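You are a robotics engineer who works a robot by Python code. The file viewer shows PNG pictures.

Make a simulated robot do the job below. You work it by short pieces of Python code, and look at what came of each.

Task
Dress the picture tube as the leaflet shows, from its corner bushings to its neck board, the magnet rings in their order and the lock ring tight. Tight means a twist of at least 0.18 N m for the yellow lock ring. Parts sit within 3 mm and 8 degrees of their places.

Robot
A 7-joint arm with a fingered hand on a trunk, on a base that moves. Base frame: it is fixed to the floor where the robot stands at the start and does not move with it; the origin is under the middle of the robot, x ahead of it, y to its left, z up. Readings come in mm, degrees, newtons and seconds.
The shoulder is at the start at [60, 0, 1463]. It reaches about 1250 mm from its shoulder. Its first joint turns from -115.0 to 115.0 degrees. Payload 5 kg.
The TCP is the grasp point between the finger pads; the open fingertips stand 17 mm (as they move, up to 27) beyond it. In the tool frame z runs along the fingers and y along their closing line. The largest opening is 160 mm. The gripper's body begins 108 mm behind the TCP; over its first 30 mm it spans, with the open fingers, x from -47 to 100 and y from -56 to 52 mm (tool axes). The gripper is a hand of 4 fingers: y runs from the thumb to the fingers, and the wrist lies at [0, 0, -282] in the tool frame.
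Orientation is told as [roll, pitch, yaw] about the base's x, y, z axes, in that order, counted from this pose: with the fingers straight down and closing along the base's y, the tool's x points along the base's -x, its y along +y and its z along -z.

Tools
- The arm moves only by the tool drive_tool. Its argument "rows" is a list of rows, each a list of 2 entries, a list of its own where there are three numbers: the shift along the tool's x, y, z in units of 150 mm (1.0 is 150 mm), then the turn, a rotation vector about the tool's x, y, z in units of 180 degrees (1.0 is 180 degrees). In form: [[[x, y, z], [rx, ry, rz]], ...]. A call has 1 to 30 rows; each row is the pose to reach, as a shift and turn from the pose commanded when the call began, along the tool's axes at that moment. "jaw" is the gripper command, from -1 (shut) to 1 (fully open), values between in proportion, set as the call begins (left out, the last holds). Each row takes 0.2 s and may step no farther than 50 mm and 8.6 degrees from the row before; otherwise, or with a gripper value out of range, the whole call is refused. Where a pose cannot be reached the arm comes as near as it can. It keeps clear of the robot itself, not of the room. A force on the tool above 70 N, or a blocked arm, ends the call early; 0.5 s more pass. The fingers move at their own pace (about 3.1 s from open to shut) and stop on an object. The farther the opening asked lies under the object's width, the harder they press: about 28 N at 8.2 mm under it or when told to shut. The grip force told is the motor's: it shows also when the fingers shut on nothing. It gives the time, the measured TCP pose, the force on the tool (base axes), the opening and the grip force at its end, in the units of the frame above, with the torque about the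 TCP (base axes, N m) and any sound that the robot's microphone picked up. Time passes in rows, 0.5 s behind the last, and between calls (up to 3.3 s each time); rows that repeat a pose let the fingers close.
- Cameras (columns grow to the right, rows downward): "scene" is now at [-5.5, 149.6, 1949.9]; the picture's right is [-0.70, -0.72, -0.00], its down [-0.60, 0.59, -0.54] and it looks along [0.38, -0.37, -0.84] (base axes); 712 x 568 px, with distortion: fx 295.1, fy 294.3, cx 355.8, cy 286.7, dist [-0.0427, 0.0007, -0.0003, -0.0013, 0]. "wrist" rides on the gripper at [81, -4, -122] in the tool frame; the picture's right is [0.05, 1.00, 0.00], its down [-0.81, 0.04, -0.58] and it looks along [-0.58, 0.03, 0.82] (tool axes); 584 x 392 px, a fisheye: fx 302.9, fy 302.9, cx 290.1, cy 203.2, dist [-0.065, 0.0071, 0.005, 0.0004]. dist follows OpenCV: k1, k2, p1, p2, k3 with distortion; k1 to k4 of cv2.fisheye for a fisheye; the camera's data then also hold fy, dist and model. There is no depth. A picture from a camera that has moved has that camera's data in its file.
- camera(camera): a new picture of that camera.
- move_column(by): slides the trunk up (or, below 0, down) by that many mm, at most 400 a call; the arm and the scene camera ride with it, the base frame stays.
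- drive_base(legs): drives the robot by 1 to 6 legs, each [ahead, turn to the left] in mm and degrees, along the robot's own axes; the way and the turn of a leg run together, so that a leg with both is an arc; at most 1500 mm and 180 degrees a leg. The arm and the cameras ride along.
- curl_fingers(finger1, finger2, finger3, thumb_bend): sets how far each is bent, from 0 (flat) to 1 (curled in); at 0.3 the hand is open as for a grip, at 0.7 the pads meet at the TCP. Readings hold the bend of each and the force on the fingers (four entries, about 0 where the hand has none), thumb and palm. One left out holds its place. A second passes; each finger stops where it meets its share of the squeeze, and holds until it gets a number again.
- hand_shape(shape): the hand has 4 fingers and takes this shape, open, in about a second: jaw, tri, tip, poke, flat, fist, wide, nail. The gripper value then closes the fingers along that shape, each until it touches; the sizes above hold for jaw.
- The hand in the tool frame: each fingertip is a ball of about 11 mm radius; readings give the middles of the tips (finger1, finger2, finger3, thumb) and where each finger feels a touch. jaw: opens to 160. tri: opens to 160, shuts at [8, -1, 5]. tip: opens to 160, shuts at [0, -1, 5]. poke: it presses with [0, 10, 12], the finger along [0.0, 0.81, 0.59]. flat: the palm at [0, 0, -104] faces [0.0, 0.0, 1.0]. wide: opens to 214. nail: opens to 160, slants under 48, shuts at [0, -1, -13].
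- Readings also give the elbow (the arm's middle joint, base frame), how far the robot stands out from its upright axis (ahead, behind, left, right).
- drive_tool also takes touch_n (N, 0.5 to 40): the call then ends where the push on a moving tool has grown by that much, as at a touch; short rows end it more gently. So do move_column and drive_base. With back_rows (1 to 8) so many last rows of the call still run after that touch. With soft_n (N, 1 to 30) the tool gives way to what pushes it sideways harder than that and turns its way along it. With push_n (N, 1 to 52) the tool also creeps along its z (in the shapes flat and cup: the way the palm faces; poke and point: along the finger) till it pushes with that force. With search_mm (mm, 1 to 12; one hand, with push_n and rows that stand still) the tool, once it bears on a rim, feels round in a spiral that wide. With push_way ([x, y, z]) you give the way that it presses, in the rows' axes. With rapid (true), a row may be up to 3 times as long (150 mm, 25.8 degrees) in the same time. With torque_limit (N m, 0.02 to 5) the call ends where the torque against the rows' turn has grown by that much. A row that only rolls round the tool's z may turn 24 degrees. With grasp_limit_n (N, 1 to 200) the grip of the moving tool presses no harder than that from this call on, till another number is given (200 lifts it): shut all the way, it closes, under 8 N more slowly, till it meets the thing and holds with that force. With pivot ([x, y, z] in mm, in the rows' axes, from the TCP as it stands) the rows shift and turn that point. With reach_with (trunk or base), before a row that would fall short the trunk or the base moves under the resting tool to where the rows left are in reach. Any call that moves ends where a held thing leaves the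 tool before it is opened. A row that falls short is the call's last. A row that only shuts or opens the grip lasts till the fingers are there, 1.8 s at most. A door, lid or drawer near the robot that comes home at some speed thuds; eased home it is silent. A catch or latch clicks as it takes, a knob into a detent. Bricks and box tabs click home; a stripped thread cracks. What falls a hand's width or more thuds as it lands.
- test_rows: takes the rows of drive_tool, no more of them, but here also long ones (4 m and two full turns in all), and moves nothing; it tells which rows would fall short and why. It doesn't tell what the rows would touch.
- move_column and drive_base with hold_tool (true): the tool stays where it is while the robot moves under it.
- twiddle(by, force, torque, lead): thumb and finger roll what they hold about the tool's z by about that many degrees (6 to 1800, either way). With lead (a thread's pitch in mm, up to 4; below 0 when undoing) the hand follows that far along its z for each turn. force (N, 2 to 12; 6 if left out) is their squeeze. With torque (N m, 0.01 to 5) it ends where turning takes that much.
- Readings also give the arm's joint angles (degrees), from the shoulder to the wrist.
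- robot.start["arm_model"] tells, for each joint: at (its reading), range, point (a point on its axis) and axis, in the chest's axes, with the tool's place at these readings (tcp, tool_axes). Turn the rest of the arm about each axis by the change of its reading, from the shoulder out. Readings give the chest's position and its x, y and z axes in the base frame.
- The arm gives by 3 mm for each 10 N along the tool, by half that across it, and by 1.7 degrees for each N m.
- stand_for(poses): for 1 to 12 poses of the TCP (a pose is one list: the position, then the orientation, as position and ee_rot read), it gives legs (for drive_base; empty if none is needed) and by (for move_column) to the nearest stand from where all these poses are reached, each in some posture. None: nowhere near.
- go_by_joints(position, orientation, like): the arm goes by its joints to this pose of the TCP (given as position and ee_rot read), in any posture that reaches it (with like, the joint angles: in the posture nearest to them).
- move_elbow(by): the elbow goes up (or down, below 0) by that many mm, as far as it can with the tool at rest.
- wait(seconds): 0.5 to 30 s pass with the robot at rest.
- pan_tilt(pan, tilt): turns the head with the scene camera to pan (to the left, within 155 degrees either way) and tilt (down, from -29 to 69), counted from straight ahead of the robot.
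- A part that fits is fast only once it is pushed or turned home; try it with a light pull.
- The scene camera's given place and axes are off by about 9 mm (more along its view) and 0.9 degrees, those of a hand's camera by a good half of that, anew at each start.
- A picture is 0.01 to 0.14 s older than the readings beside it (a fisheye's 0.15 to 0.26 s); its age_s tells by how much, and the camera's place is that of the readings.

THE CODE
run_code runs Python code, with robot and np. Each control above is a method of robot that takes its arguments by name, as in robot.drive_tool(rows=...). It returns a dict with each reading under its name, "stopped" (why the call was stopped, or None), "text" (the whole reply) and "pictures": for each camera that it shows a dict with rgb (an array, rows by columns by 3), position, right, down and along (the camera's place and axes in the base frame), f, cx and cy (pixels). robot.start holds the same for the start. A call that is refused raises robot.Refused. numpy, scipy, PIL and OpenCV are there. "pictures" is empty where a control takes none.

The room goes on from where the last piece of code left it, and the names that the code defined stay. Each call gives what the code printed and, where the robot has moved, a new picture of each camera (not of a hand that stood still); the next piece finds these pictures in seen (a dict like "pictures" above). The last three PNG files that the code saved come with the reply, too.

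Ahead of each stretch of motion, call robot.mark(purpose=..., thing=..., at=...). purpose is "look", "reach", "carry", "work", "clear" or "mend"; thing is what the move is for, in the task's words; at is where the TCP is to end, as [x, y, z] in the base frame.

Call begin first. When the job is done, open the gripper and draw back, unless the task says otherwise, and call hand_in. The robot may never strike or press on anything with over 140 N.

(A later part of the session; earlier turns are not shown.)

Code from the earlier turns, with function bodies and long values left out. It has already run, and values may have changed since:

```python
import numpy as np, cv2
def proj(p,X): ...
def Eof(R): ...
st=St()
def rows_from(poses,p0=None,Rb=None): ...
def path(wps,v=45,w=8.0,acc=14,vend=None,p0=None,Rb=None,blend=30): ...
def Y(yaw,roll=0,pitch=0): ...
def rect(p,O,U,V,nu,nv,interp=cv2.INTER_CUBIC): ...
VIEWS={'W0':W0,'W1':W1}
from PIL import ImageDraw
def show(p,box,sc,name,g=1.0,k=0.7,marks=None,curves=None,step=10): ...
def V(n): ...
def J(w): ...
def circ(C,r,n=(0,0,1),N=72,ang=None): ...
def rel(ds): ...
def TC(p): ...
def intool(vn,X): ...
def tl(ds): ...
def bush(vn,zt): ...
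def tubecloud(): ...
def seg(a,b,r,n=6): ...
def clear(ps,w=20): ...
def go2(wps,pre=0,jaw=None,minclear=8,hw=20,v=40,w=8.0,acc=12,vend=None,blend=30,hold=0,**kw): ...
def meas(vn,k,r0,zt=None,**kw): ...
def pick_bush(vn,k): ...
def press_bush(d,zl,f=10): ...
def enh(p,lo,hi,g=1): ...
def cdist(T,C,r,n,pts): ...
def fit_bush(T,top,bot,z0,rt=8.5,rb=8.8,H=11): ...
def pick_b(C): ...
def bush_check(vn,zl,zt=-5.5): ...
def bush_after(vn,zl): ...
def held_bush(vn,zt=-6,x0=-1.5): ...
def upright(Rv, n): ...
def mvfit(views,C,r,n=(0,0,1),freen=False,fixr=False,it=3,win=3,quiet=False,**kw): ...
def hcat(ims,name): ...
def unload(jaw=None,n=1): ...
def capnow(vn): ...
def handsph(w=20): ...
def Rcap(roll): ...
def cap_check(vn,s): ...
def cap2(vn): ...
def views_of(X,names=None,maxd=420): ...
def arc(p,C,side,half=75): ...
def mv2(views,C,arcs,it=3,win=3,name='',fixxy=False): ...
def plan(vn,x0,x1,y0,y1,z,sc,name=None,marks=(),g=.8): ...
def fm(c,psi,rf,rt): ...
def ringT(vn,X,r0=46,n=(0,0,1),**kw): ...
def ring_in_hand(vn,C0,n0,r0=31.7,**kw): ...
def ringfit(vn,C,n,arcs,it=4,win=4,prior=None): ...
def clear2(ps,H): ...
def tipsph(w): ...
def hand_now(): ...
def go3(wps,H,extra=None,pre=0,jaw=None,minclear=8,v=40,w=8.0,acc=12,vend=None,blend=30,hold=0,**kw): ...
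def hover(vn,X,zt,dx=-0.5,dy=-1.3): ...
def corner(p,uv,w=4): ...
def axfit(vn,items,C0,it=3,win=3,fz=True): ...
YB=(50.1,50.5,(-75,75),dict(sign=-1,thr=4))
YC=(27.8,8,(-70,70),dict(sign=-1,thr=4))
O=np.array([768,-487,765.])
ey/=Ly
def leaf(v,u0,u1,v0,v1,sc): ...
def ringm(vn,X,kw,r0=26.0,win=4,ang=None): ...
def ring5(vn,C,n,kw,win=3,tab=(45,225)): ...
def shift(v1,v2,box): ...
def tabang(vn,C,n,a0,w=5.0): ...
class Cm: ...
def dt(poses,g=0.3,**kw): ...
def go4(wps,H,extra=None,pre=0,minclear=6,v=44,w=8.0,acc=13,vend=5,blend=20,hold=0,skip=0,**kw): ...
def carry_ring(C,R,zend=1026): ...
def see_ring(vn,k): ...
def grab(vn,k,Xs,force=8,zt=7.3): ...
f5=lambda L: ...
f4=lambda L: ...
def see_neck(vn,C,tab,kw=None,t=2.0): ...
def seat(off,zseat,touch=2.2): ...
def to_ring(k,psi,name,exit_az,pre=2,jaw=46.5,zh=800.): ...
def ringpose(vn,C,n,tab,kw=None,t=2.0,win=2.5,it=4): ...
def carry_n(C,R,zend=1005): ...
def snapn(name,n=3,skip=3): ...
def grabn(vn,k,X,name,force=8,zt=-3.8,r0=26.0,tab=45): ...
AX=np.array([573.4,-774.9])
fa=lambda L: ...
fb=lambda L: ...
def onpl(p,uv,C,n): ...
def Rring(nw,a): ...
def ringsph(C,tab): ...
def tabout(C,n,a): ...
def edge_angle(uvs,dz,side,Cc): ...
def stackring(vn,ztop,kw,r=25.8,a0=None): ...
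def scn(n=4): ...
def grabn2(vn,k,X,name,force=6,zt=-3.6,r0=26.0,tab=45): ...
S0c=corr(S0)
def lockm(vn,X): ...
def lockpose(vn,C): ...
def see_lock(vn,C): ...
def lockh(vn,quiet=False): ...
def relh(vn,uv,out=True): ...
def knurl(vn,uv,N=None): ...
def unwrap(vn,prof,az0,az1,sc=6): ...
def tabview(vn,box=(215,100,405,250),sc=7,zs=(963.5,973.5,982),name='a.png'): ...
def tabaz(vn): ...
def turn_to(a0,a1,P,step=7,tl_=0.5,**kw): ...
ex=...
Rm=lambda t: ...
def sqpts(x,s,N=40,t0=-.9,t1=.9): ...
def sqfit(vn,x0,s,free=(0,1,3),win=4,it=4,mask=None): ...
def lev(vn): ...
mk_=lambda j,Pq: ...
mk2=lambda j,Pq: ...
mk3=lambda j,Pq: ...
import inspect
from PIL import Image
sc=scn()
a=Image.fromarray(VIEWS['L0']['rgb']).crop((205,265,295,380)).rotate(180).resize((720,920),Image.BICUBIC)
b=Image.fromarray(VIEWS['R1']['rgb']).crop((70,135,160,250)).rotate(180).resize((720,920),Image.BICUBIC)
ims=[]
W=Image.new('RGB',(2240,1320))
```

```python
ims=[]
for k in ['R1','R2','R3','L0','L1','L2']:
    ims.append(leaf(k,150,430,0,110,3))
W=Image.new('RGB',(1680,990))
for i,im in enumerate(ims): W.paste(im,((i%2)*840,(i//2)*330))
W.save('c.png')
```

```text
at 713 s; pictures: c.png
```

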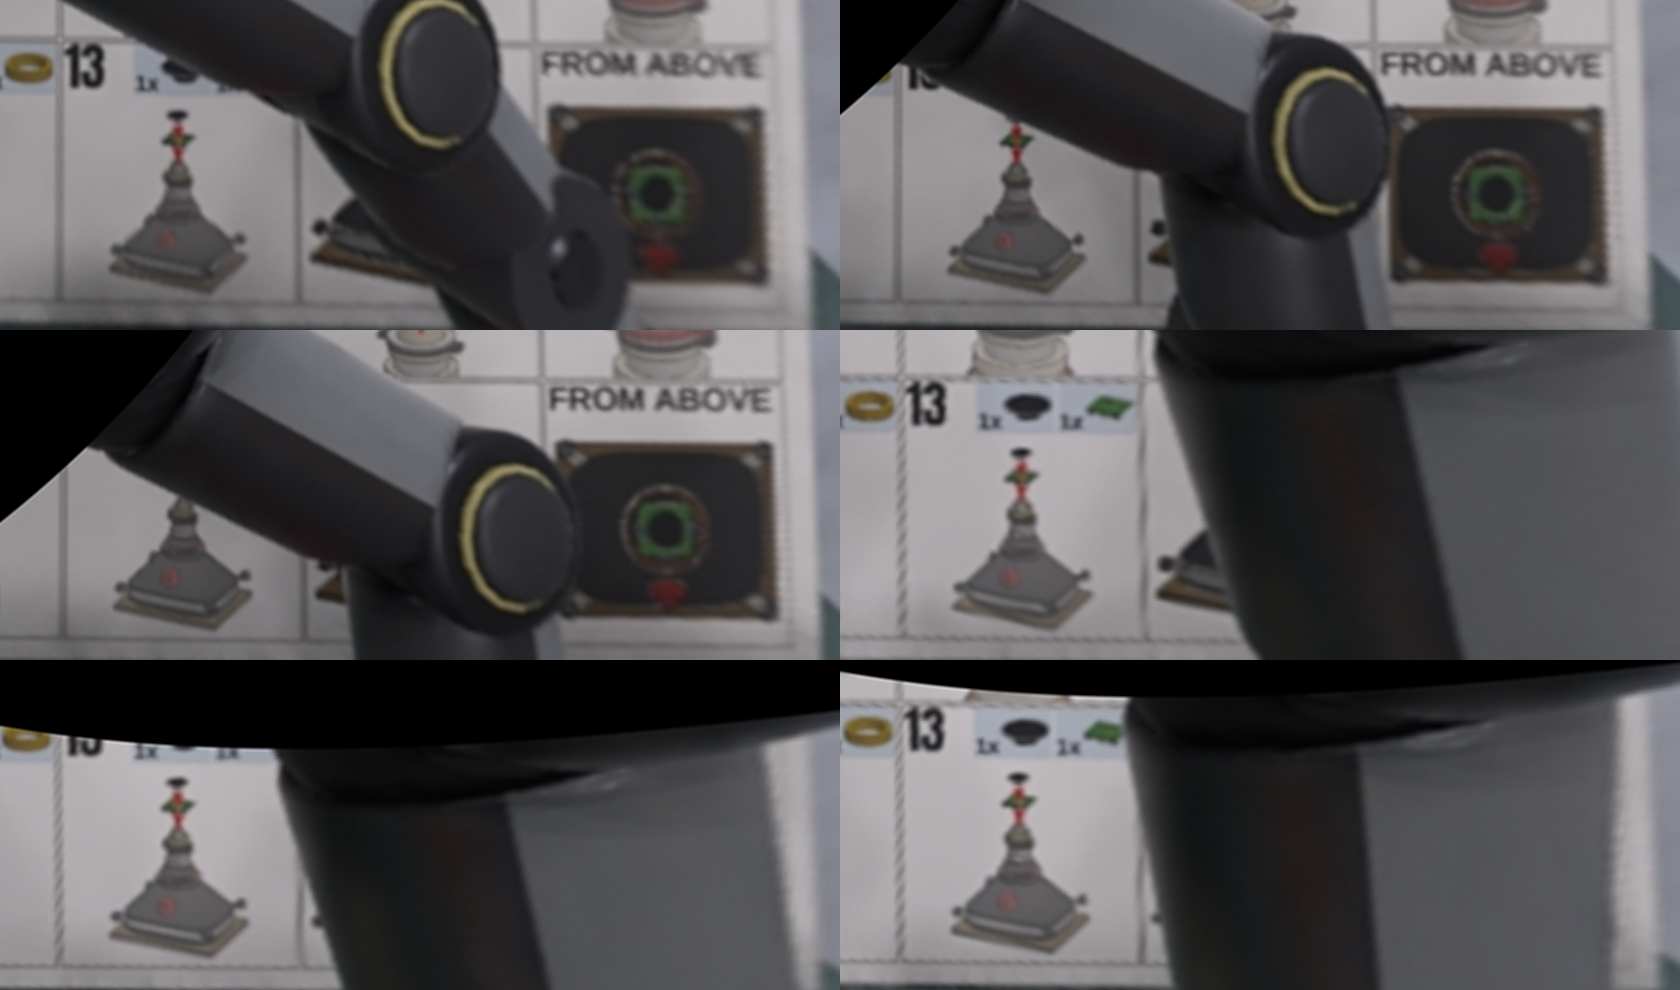

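```python
ims=[leaf(k,345,395,20,70,12) for k in ['R1','R2','R3']]
W=Image.new('RGB',(1800,600))
for i,im in enumerate(ims): W.paste(im.point(lambda v:min(255,int(v*2))),(i*600,0))
W.save('a.png')
I1=plan(sc,480,610,-80,50,775,5,None,marks=[(543,-13,24),(543,-13,16)])
I2=plan(S0c,480,610,-80,50,775,5,None,marks=[(543,-13,24),(543,-13,16)])
W=Image.new('RGB',(1300,650)); W.paste(I1,(0,0)); W.paste(I2,(650,0)); W.save('b.png')
cen=np.array([543,-13,770.]); res=[]
for k,v in VIEWS.items():
    try:
        q=proj(v,cen[None])[0]
        if 10<q[0]<574 and 5<q[1]<387 and (cen-np.array(v['position']))@np.array(v['along'])>0: res.append((round(np.linalg.norm(cen-np.array(v['position']))),k,q.round().tolist()))
    except Exception as e: pass
print(sorted(res)[:20])
```

```text
[]
at 713 s; pictures: a.png, b.png
```

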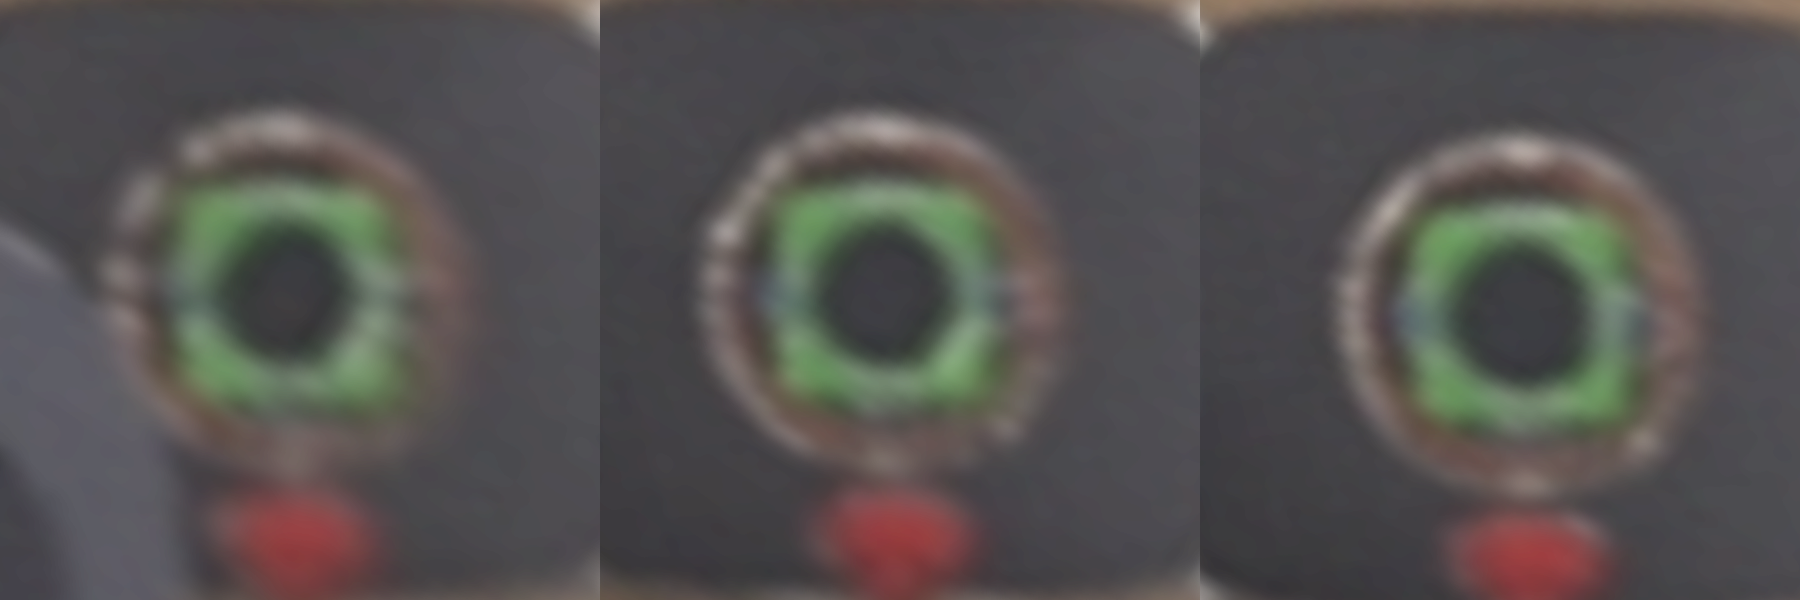

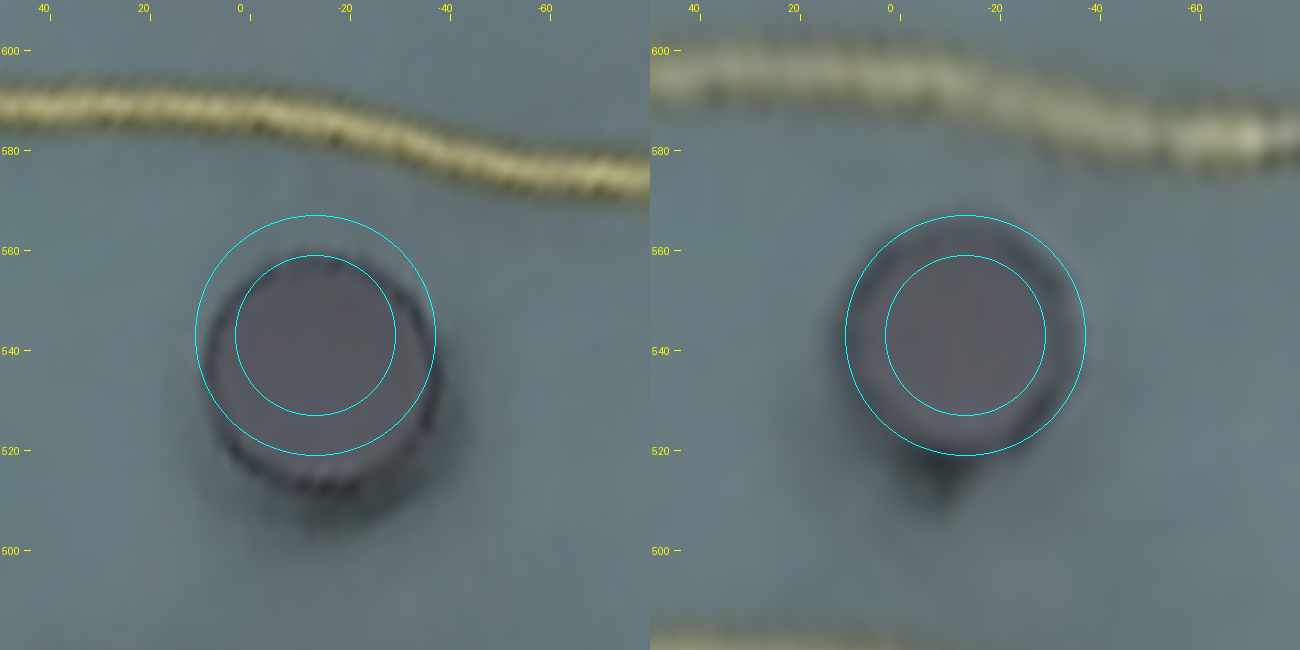

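```python
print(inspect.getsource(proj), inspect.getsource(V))
cen=np.array([746,-366,775.]); res=[]
for k in VIEWS:
    v=V(k)
    q=np.array(proj(v,cen[None])).reshape(-1)
    d=cen-np.array(v['position'])
    if 15<q[0]<570 and 10<q[1]<380 and d@np.array(v['along'])>0: res.append((round(np.linalg.norm(d)),k,q.round().tolist(),round(np.degrees(np.arctan2(-d[1],-d[0]))),round(np.degrees(np.arcsin(-d[2]/np.linalg.norm(d))))))
for x in sorted(res)[:70]: print(x)
```

```text
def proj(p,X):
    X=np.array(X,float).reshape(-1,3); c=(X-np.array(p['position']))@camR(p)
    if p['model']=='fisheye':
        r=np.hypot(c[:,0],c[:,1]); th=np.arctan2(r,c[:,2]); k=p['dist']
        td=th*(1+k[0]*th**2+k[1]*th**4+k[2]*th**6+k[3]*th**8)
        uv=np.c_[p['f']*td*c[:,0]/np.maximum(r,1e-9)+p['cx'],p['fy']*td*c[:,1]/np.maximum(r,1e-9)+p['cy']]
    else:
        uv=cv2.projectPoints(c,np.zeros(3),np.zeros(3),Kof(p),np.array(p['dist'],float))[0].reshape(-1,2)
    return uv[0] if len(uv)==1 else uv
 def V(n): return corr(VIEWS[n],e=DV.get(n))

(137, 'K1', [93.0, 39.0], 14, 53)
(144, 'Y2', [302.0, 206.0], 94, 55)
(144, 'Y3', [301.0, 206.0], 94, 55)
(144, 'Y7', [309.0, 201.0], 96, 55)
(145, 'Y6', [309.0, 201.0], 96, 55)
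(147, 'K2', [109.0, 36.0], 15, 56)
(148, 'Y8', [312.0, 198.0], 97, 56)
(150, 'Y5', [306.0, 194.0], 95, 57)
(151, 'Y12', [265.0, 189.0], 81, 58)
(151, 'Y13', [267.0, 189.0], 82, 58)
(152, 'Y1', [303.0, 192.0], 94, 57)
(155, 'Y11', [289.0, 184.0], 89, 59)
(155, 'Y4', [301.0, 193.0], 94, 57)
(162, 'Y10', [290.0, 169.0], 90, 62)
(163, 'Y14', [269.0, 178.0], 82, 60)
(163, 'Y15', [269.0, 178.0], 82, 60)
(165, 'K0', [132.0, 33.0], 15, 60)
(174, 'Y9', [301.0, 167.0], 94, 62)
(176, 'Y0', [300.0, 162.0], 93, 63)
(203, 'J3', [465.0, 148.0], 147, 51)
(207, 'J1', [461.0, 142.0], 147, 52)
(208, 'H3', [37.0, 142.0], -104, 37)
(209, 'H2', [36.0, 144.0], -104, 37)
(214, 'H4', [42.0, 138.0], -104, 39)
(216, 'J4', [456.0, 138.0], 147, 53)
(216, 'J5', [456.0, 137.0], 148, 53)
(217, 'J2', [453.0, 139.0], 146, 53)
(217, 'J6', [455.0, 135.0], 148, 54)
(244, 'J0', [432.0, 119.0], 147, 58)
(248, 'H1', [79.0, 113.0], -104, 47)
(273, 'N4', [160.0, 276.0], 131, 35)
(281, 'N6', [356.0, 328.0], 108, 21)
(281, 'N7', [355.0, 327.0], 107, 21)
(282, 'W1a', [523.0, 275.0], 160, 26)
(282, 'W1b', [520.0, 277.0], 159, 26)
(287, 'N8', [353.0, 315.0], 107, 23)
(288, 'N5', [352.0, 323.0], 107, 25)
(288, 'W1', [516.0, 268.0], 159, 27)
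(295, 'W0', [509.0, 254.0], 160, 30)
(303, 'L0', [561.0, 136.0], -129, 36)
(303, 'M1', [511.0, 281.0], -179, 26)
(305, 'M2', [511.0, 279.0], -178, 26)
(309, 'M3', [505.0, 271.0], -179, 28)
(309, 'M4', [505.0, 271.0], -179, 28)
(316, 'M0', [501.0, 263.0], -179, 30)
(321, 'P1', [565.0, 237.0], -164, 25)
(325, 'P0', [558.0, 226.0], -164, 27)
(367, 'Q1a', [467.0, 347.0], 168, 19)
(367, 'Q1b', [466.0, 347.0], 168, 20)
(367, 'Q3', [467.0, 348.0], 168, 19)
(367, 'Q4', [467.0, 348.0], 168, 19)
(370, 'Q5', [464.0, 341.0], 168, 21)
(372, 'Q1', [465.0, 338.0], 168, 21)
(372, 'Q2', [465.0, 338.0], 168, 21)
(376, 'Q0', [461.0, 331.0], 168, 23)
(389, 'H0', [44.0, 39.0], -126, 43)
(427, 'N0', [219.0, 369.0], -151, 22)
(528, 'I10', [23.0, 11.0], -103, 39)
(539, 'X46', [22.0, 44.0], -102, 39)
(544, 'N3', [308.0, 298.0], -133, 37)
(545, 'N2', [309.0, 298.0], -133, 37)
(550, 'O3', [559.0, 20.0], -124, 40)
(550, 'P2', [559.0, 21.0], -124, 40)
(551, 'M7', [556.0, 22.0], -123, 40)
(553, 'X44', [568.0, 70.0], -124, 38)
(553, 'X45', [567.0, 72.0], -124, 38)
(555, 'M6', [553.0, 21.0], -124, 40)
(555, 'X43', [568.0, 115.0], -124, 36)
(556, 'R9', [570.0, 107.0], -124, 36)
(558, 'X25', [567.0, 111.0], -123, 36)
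at 713 s; pictures: none, as the robot has not moved
```

```python
def vcrop(k,c,half,n):
    v=V(k); d=np.array(c,float)-np.array(v['position']); d/=np.linalg.norm(d); U=np.cross(d,[0,0,1.]); U/=np.linalg.norm(U); Vv=np.cross(d,U); s=2*half/n
    return Image.fromarray(rect(v,np.array(c)-half*U-half*Vv,U*s,Vv*s,n,n).astype(np.uint8)).point(lambda v:min(255,int(v*1.6)))
W=Image.new('RGB',(1600,1200))
for i,k in enumerate(['K1','Y1','N6','J3','W1a','M1','P1','L0','H3','N0']):
    im=vcrop(k,[746,-366,770],55,400); ImageDraw.Draw(im).text((5,5),k,fill='yellow'); W.paste(im,((i%4)*400,(i//4)*400))
W.paste(leaf('L0',228,252,73,97,400/24).point(lambda v:min(255,int(v*1.4))),(800,800))
W.paste(leaf('L2',198,222,50,74,400/24).point(lambda v:min(255,int(v*1.4))),(1200,800))
W.save('a.png')
```

```text
at 713 s; pictures: a.png
```

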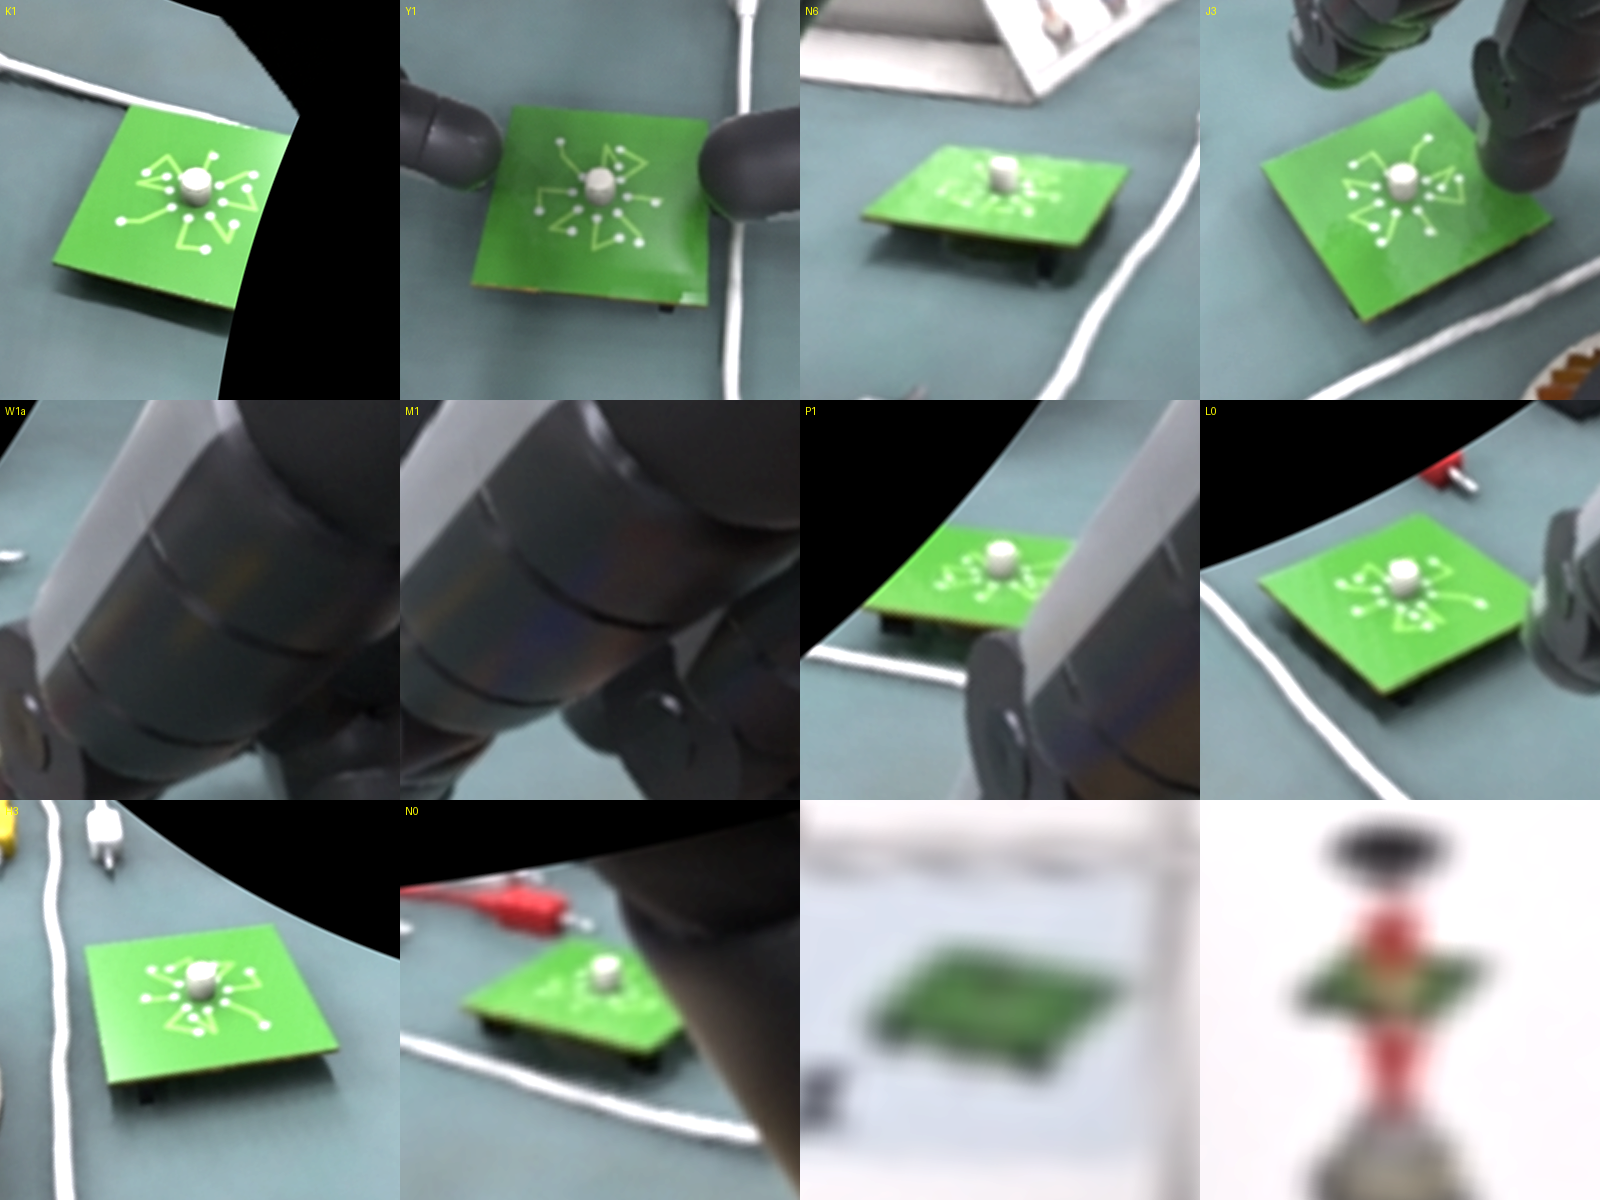

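```python
x13,_=sqfit('Y13',[0.09,0.02,4.83,0.01,0.012,-0.005],57.56,free=(0,1,2,3,4,5),mask=mk3)
print(np.degrees(lev('Y13')),np.degrees(lev('Y15')))
HB=np.vstack([handsph(53)[:],seg([30,38,6],[30,45,-110],12),seg([-30,38,6],[-30,45,-110],12),seg([0,38,6],[0,45,-110],12),seg([0,-40,4],[0,-45,-110],13),
              *[seg([x,-26,8],[x,26,8],6) for x in(-26,0,26)],np.array([[0,0,10,8.]])])
Rb=Y(266.1)
wps=[([752,-372,860],Y(267.7)),([700,-470,1010],Y(267)),([610,-690,1078],Rb),([573.4,-774.9,1074],Rb),([573.4,-774.9,1055],Rb)]
ps=path(wps,v=42,acc=9,vend=4,blend=30,p0=Cm.p,Rb=Cm.R); print(len(ps),clear2(ps,HB))
print(robot.test_rows(rows=rows_from(ps,Cm.p,Cm.R))['text'])
```

```text
Y13 centre [-0.02, -0.03, 4.86] ang 0.7 az 87.4 tilt [0.4, -0.0] side 57.56 res 0.09 [35, 7, 35, 17]
[ 0.3 -0.1] [ 0.1 -0.1]
19 (np.float64(13.2), 0, [30.0, 107.0, -32.0, 12.0])
every row is in reach
fingertips at the last pose, as now bent (base frame): [[613.0, -748.0, 1047.0], [611.0, -778.0, 1047.0], [608.0, -808.0, 1048.0], [533.0, -772.0, 1050.0]]
at 713 s; pictures: scene, wrist
```

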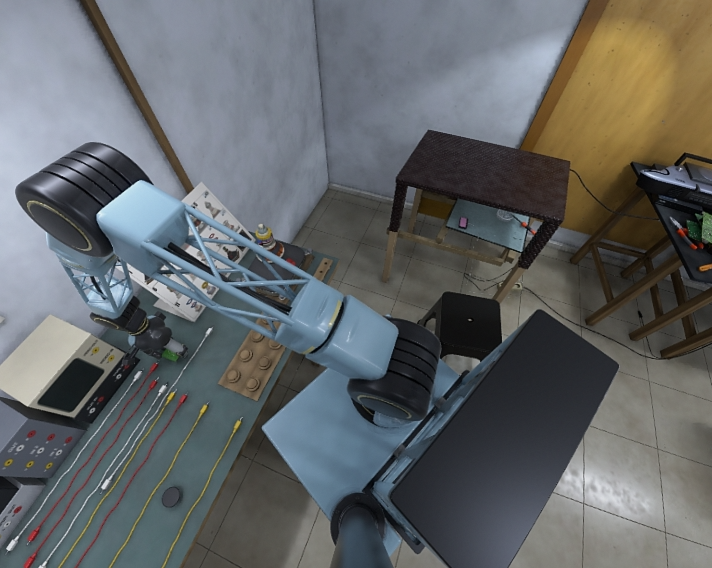

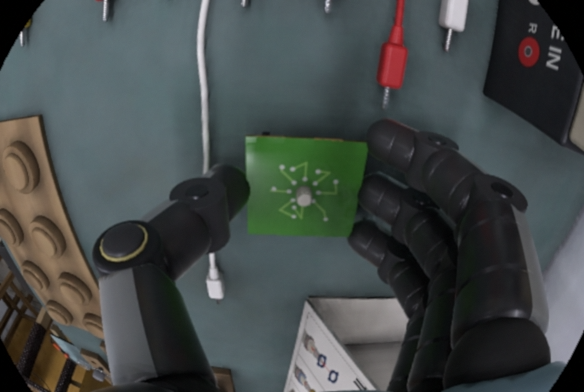

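```python
robot.mark(purpose='carry',thing='neck board',at=[573.4,-774.9,1030])
wps=[([752,-372,860],Y(267.7)),([700,-470,1020],Y(267)),([605,-700,1112],Rb),([573.4,-774.9,1108],Rb)]
r=go4(wps,HB,v=42,acc=9,vend=4,blend=35)
print(st.p,Eof(st.R),r['grip_width'],r['ft_force'])
p=snapn('Y16',skip=1)
x16,_=sqfit('Y16',x[:6],57.56,free=(0,1,2,3,4,5),mask=mk3)
show(p,(200,60,400,260),5,'a.png')
```

```text
rows 19 clear (np.float64(13.1), 0, [30.0, 107.0, -32.0, 12.0]) None
t 717.7 p [573.3, -776.2, 1105.5] e [0.1, 0.0, -93.7] F [0.5, -0.1, -0.6] T [0.02, -0.01, 0.02] w 53.5 g 6.1 stop None
   ff [2.0, 1.6, 2.0, 0.1, 5.6, 0.0] 
[ 573.3 -776.2 1105.5] [  0.1   0.  -93.7] 53.5 [0.5, -0.1, -0.6]
Traceback (most recent call last):
  File "code340", line 6, in <module>
    x16,_=sqfit('Y16',x[:6],57.56,free=(0,1,2,3,4,5),mask=mk3)
          ~~~~~^^^^^^^^^^^^^^^^^^^^^^^^^^^^^^^^^^^^^^^^^^^^^^^
  File "code313", line 9, in sqfit
    p=VIEWS[vn]; T=TC(p); im=cv2.GaussianBlur(p['rgb'].astype(float),(0,0),.6); x=np.r_[x0,s].astype(float)
                                                                                  ~~~~~^^^^^^
ValueError: setting an array element with a sequence. The requested array has an inhomogeneous shape after 1 dimensions. The detected shape was (5,) + inhomogeneous part.
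at 718 s; pictures: scene, wrist
```

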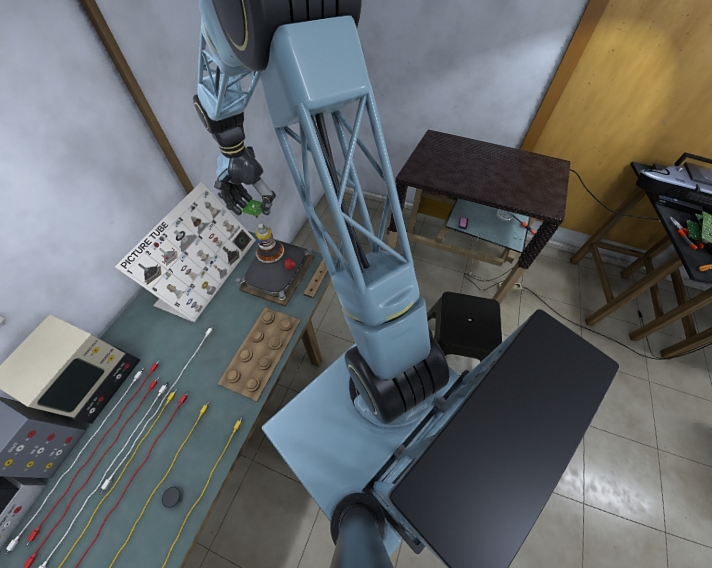

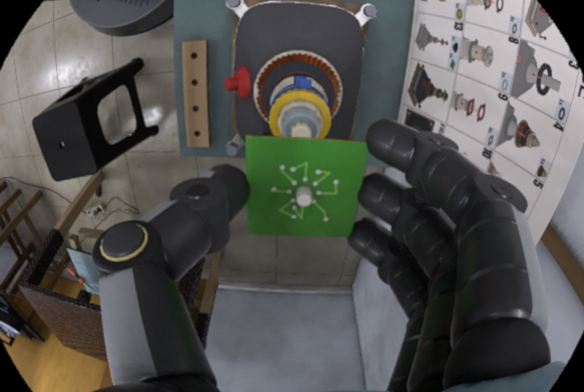

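```python
x16,_=sqfit('Y16',x13[:6],57.56,free=(0,1,2,3,4,5),mask=mk3)
C16,Es=axfit('Y16',[YB,YC],[*(st.R.T@np.r_[AX-st.p[:2],942-st.p[2]])[:2],st.p[2]-942.3],fz=False)
T=TC(p); nt=st.R.T@[0,0,-1.]; print('nt',nt.round(4).tolist())
uvp=proj(T,C16-81.7*nt); print(uvp)
Ca,Ep=relh('Y16',uvp)
cur=[proj(T,circ(Ca-81.7*nt,6.3,nt)),proj(T,circ(Ca-67.2*nt,14.5,nt))]+list(Es)
show(p,(245,40,355,150),9,'a.png',curves=cur); show(p,(245,40,355,150),9,'b.png')
```

```text
Y16 centre [-0.35, 0.13, 5.39] ang 0.67 az 85.6 tilt [0.8, -0.6] side 57.56 res 0.1 [35, 8, 35, 18]
Y16 axis [-0.34, -0.0, 163.2] res 0.12 [40, 40]
nt [0.0, -0.0017, 1.0]
[300.4 134.6]
Y16 TCP z by picture 1114.6 reading 1105.5 axis [-1.1, 0.68, -3.0] ring top 1055.4 0.34
at 718 s; pictures: a.png, b.png
```

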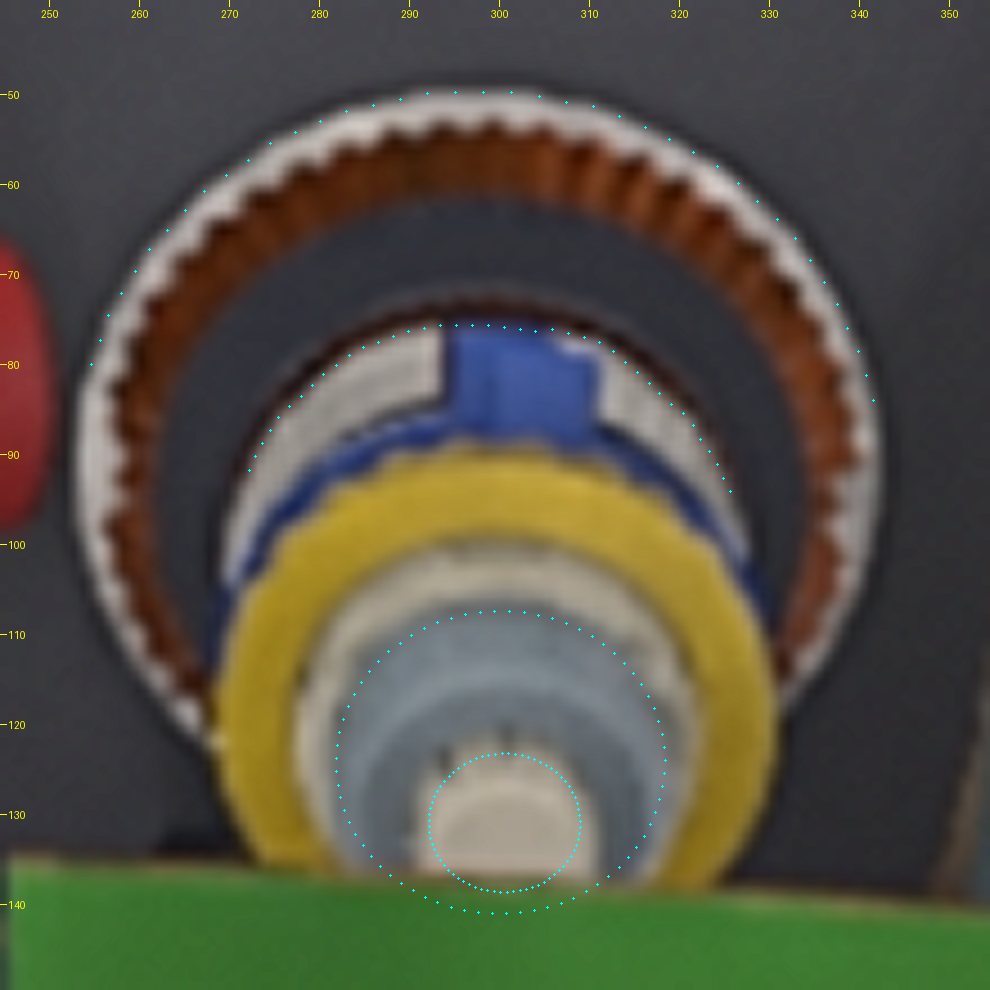

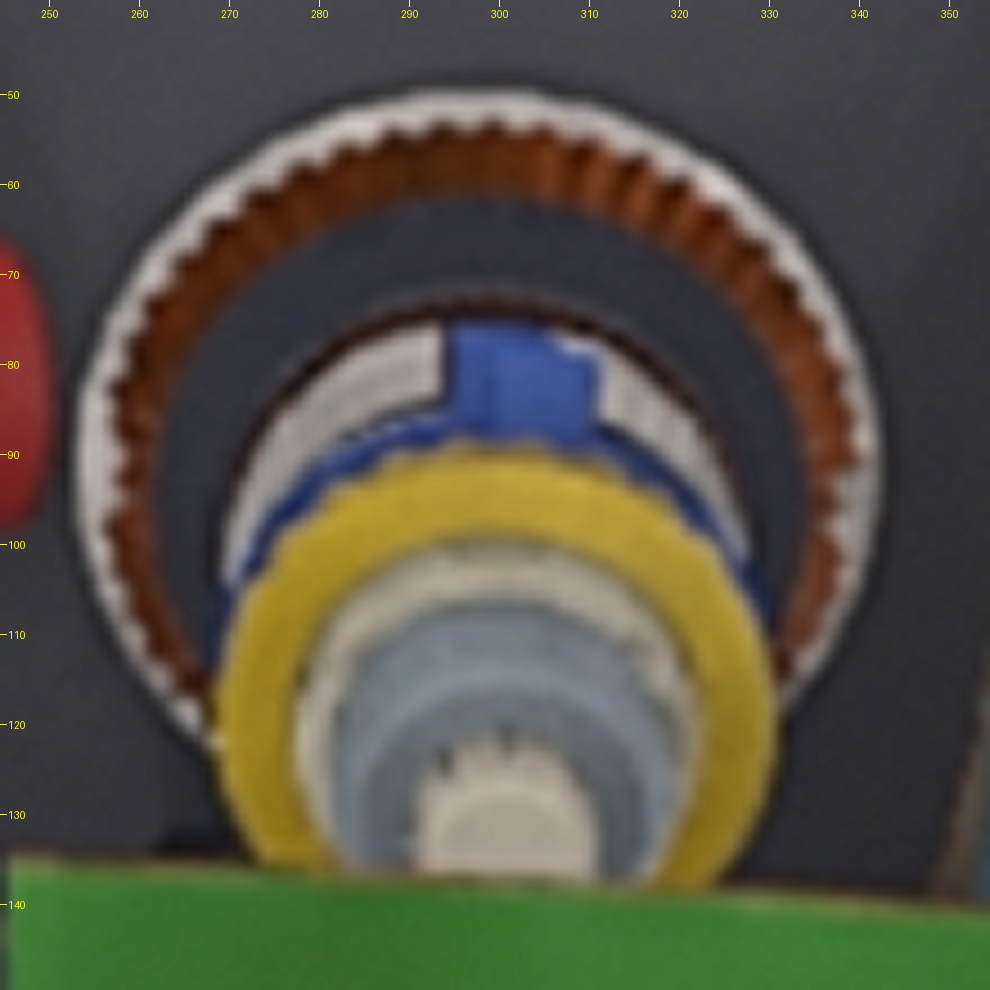

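```python
cur=[proj(T,circ(C16-81.7*nt,6.3,nt)),proj(T,circ(C16-67.2*nt,14.5,nt)),proj(T,circ(C16-49.7*nt,18.1,nt))]
show(p,(260,65,340,145),12,'a.png',curves=cur)
```

```text
at 718 s; pictures: a.png
```

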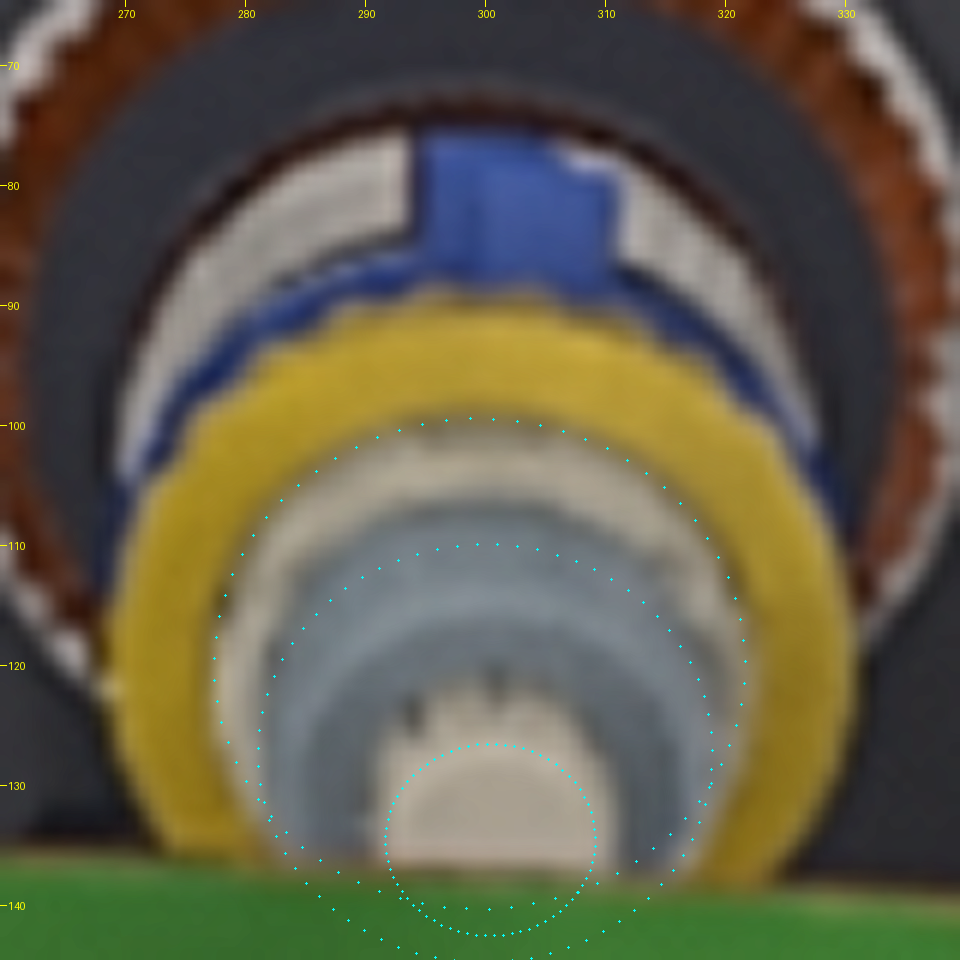

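```python
tabview('Y16',box=(265,60,335,110),sc=12,zs=(979.3,982),name='a.png')
tabview('X48',name='b.png')
tabview('X46',name='c.png')
```

```text
Y16 axis [-0.34, -0.0, 163.2] res 0.12 [40, 40]
axis in readings [ 573.6 -776.6  942.3]
X48 axis [-1.82, 1.11, 52.6] res 0.22 [40, 38]
axis in readings [ 571.5 -774.6  942.3]
X46 axis [-1.78, 0.57, 46.8] res 0.23 [40, 40]
axis in readings [ 573.1 -775.8  942.3]
at 718 s; pictures: a.png, b.png, c.png
```

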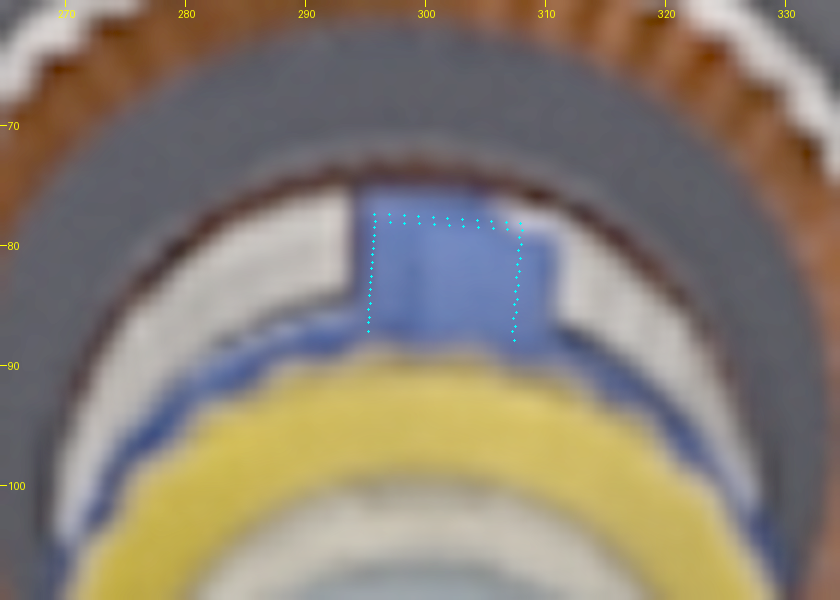

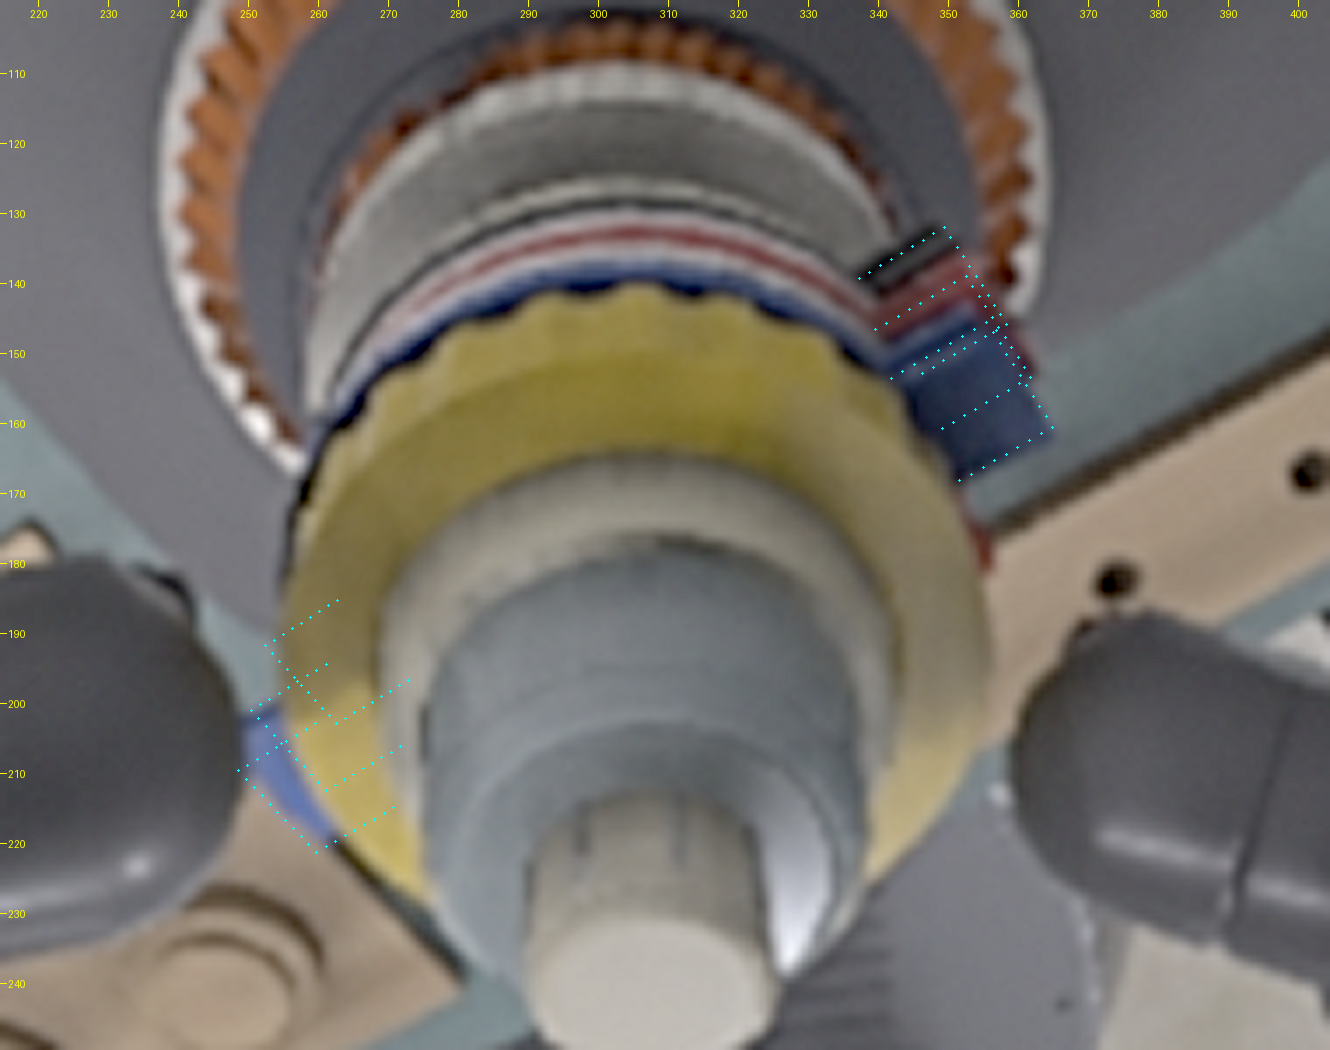

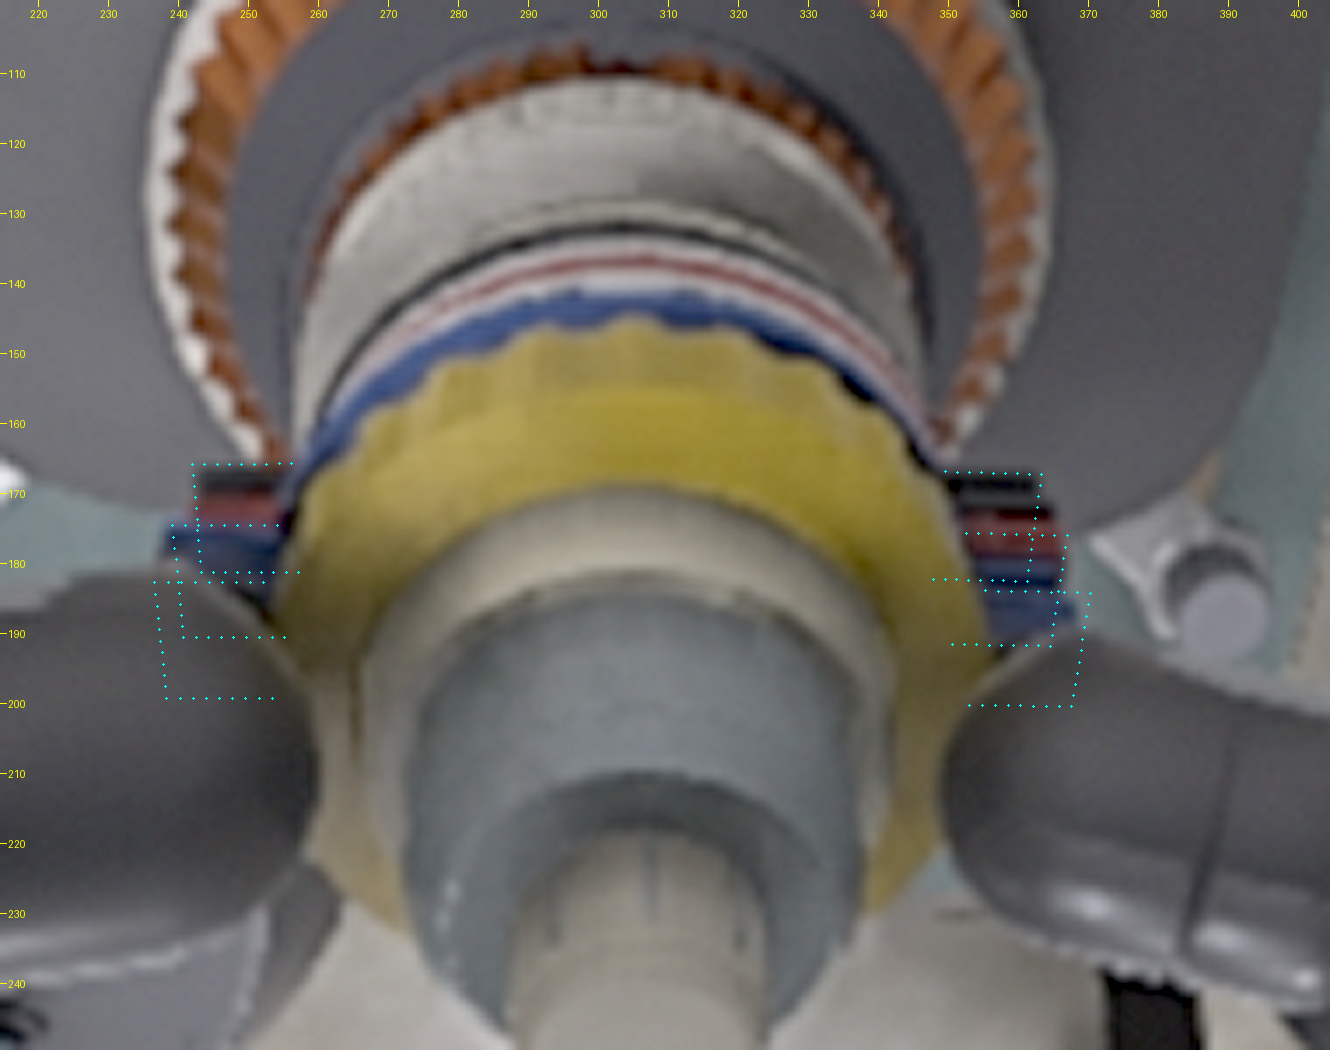

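```python
print(Cm.p,st.p)
tgt=Cm.p+st.R@np.array([-0.6,0.3,0]); tgt[2]=1047
r=go4([(tgt,Cm.R)],HB,v=22,acc=8,vend=3,minclear=0)
p=snapn('Y17',skip=1); T=TC(p); nt=st.R.T@[0,0,-1.]
x17,_=sqfit('Y17',x13[:6],57.56,free=(0,1,2,3,4,5),mask=mk3)
C17,Es=axfit('Y17',[YB,YC],[*(st.R.T@np.r_[AX-st.p[:2],942-st.p[2]])[:2],st.p[2]-942.3],fz=False)
print('at pin top',(C17-81.7*nt).round(2).tolist(),nt.round(4).tolist())
show(p,(225,50,385,250),5,'a.png',curves=Es)
```

```text
[ 573.4 -775.3 1107.2] [ 573.3 -776.2 1105.5]
rows 6 clear (np.float64(7.4), 11, [0.0, 0.0, 10.0, 8.0]) None
t 719.3 p [572.2, -775.4, 1047.7] e [0.1, 0.0, -93.7] F [0.4, 0.1, -0.3] T [-0.04, -0.01, -0.01] w 53.5 g 6.5 stop None
   ff [2.1, 1.5, 2.0, 0.0, 5.6, 0.0] 
Y17 centre [-0.44, 0.12, 5.52] ang 0.58 az 85.7 tilt [0.7, -0.6] side 57.56 res 0.07 [35, 8, 35, 18]
Y17 axis [0.29, -0.14, 105.4] res 0.18 [40, 40]
at pin top [0.29, 0.01, 23.7] [0.0, -0.0017, 1.0]
at 719 s; pictures: scene, wrist, a.png
```

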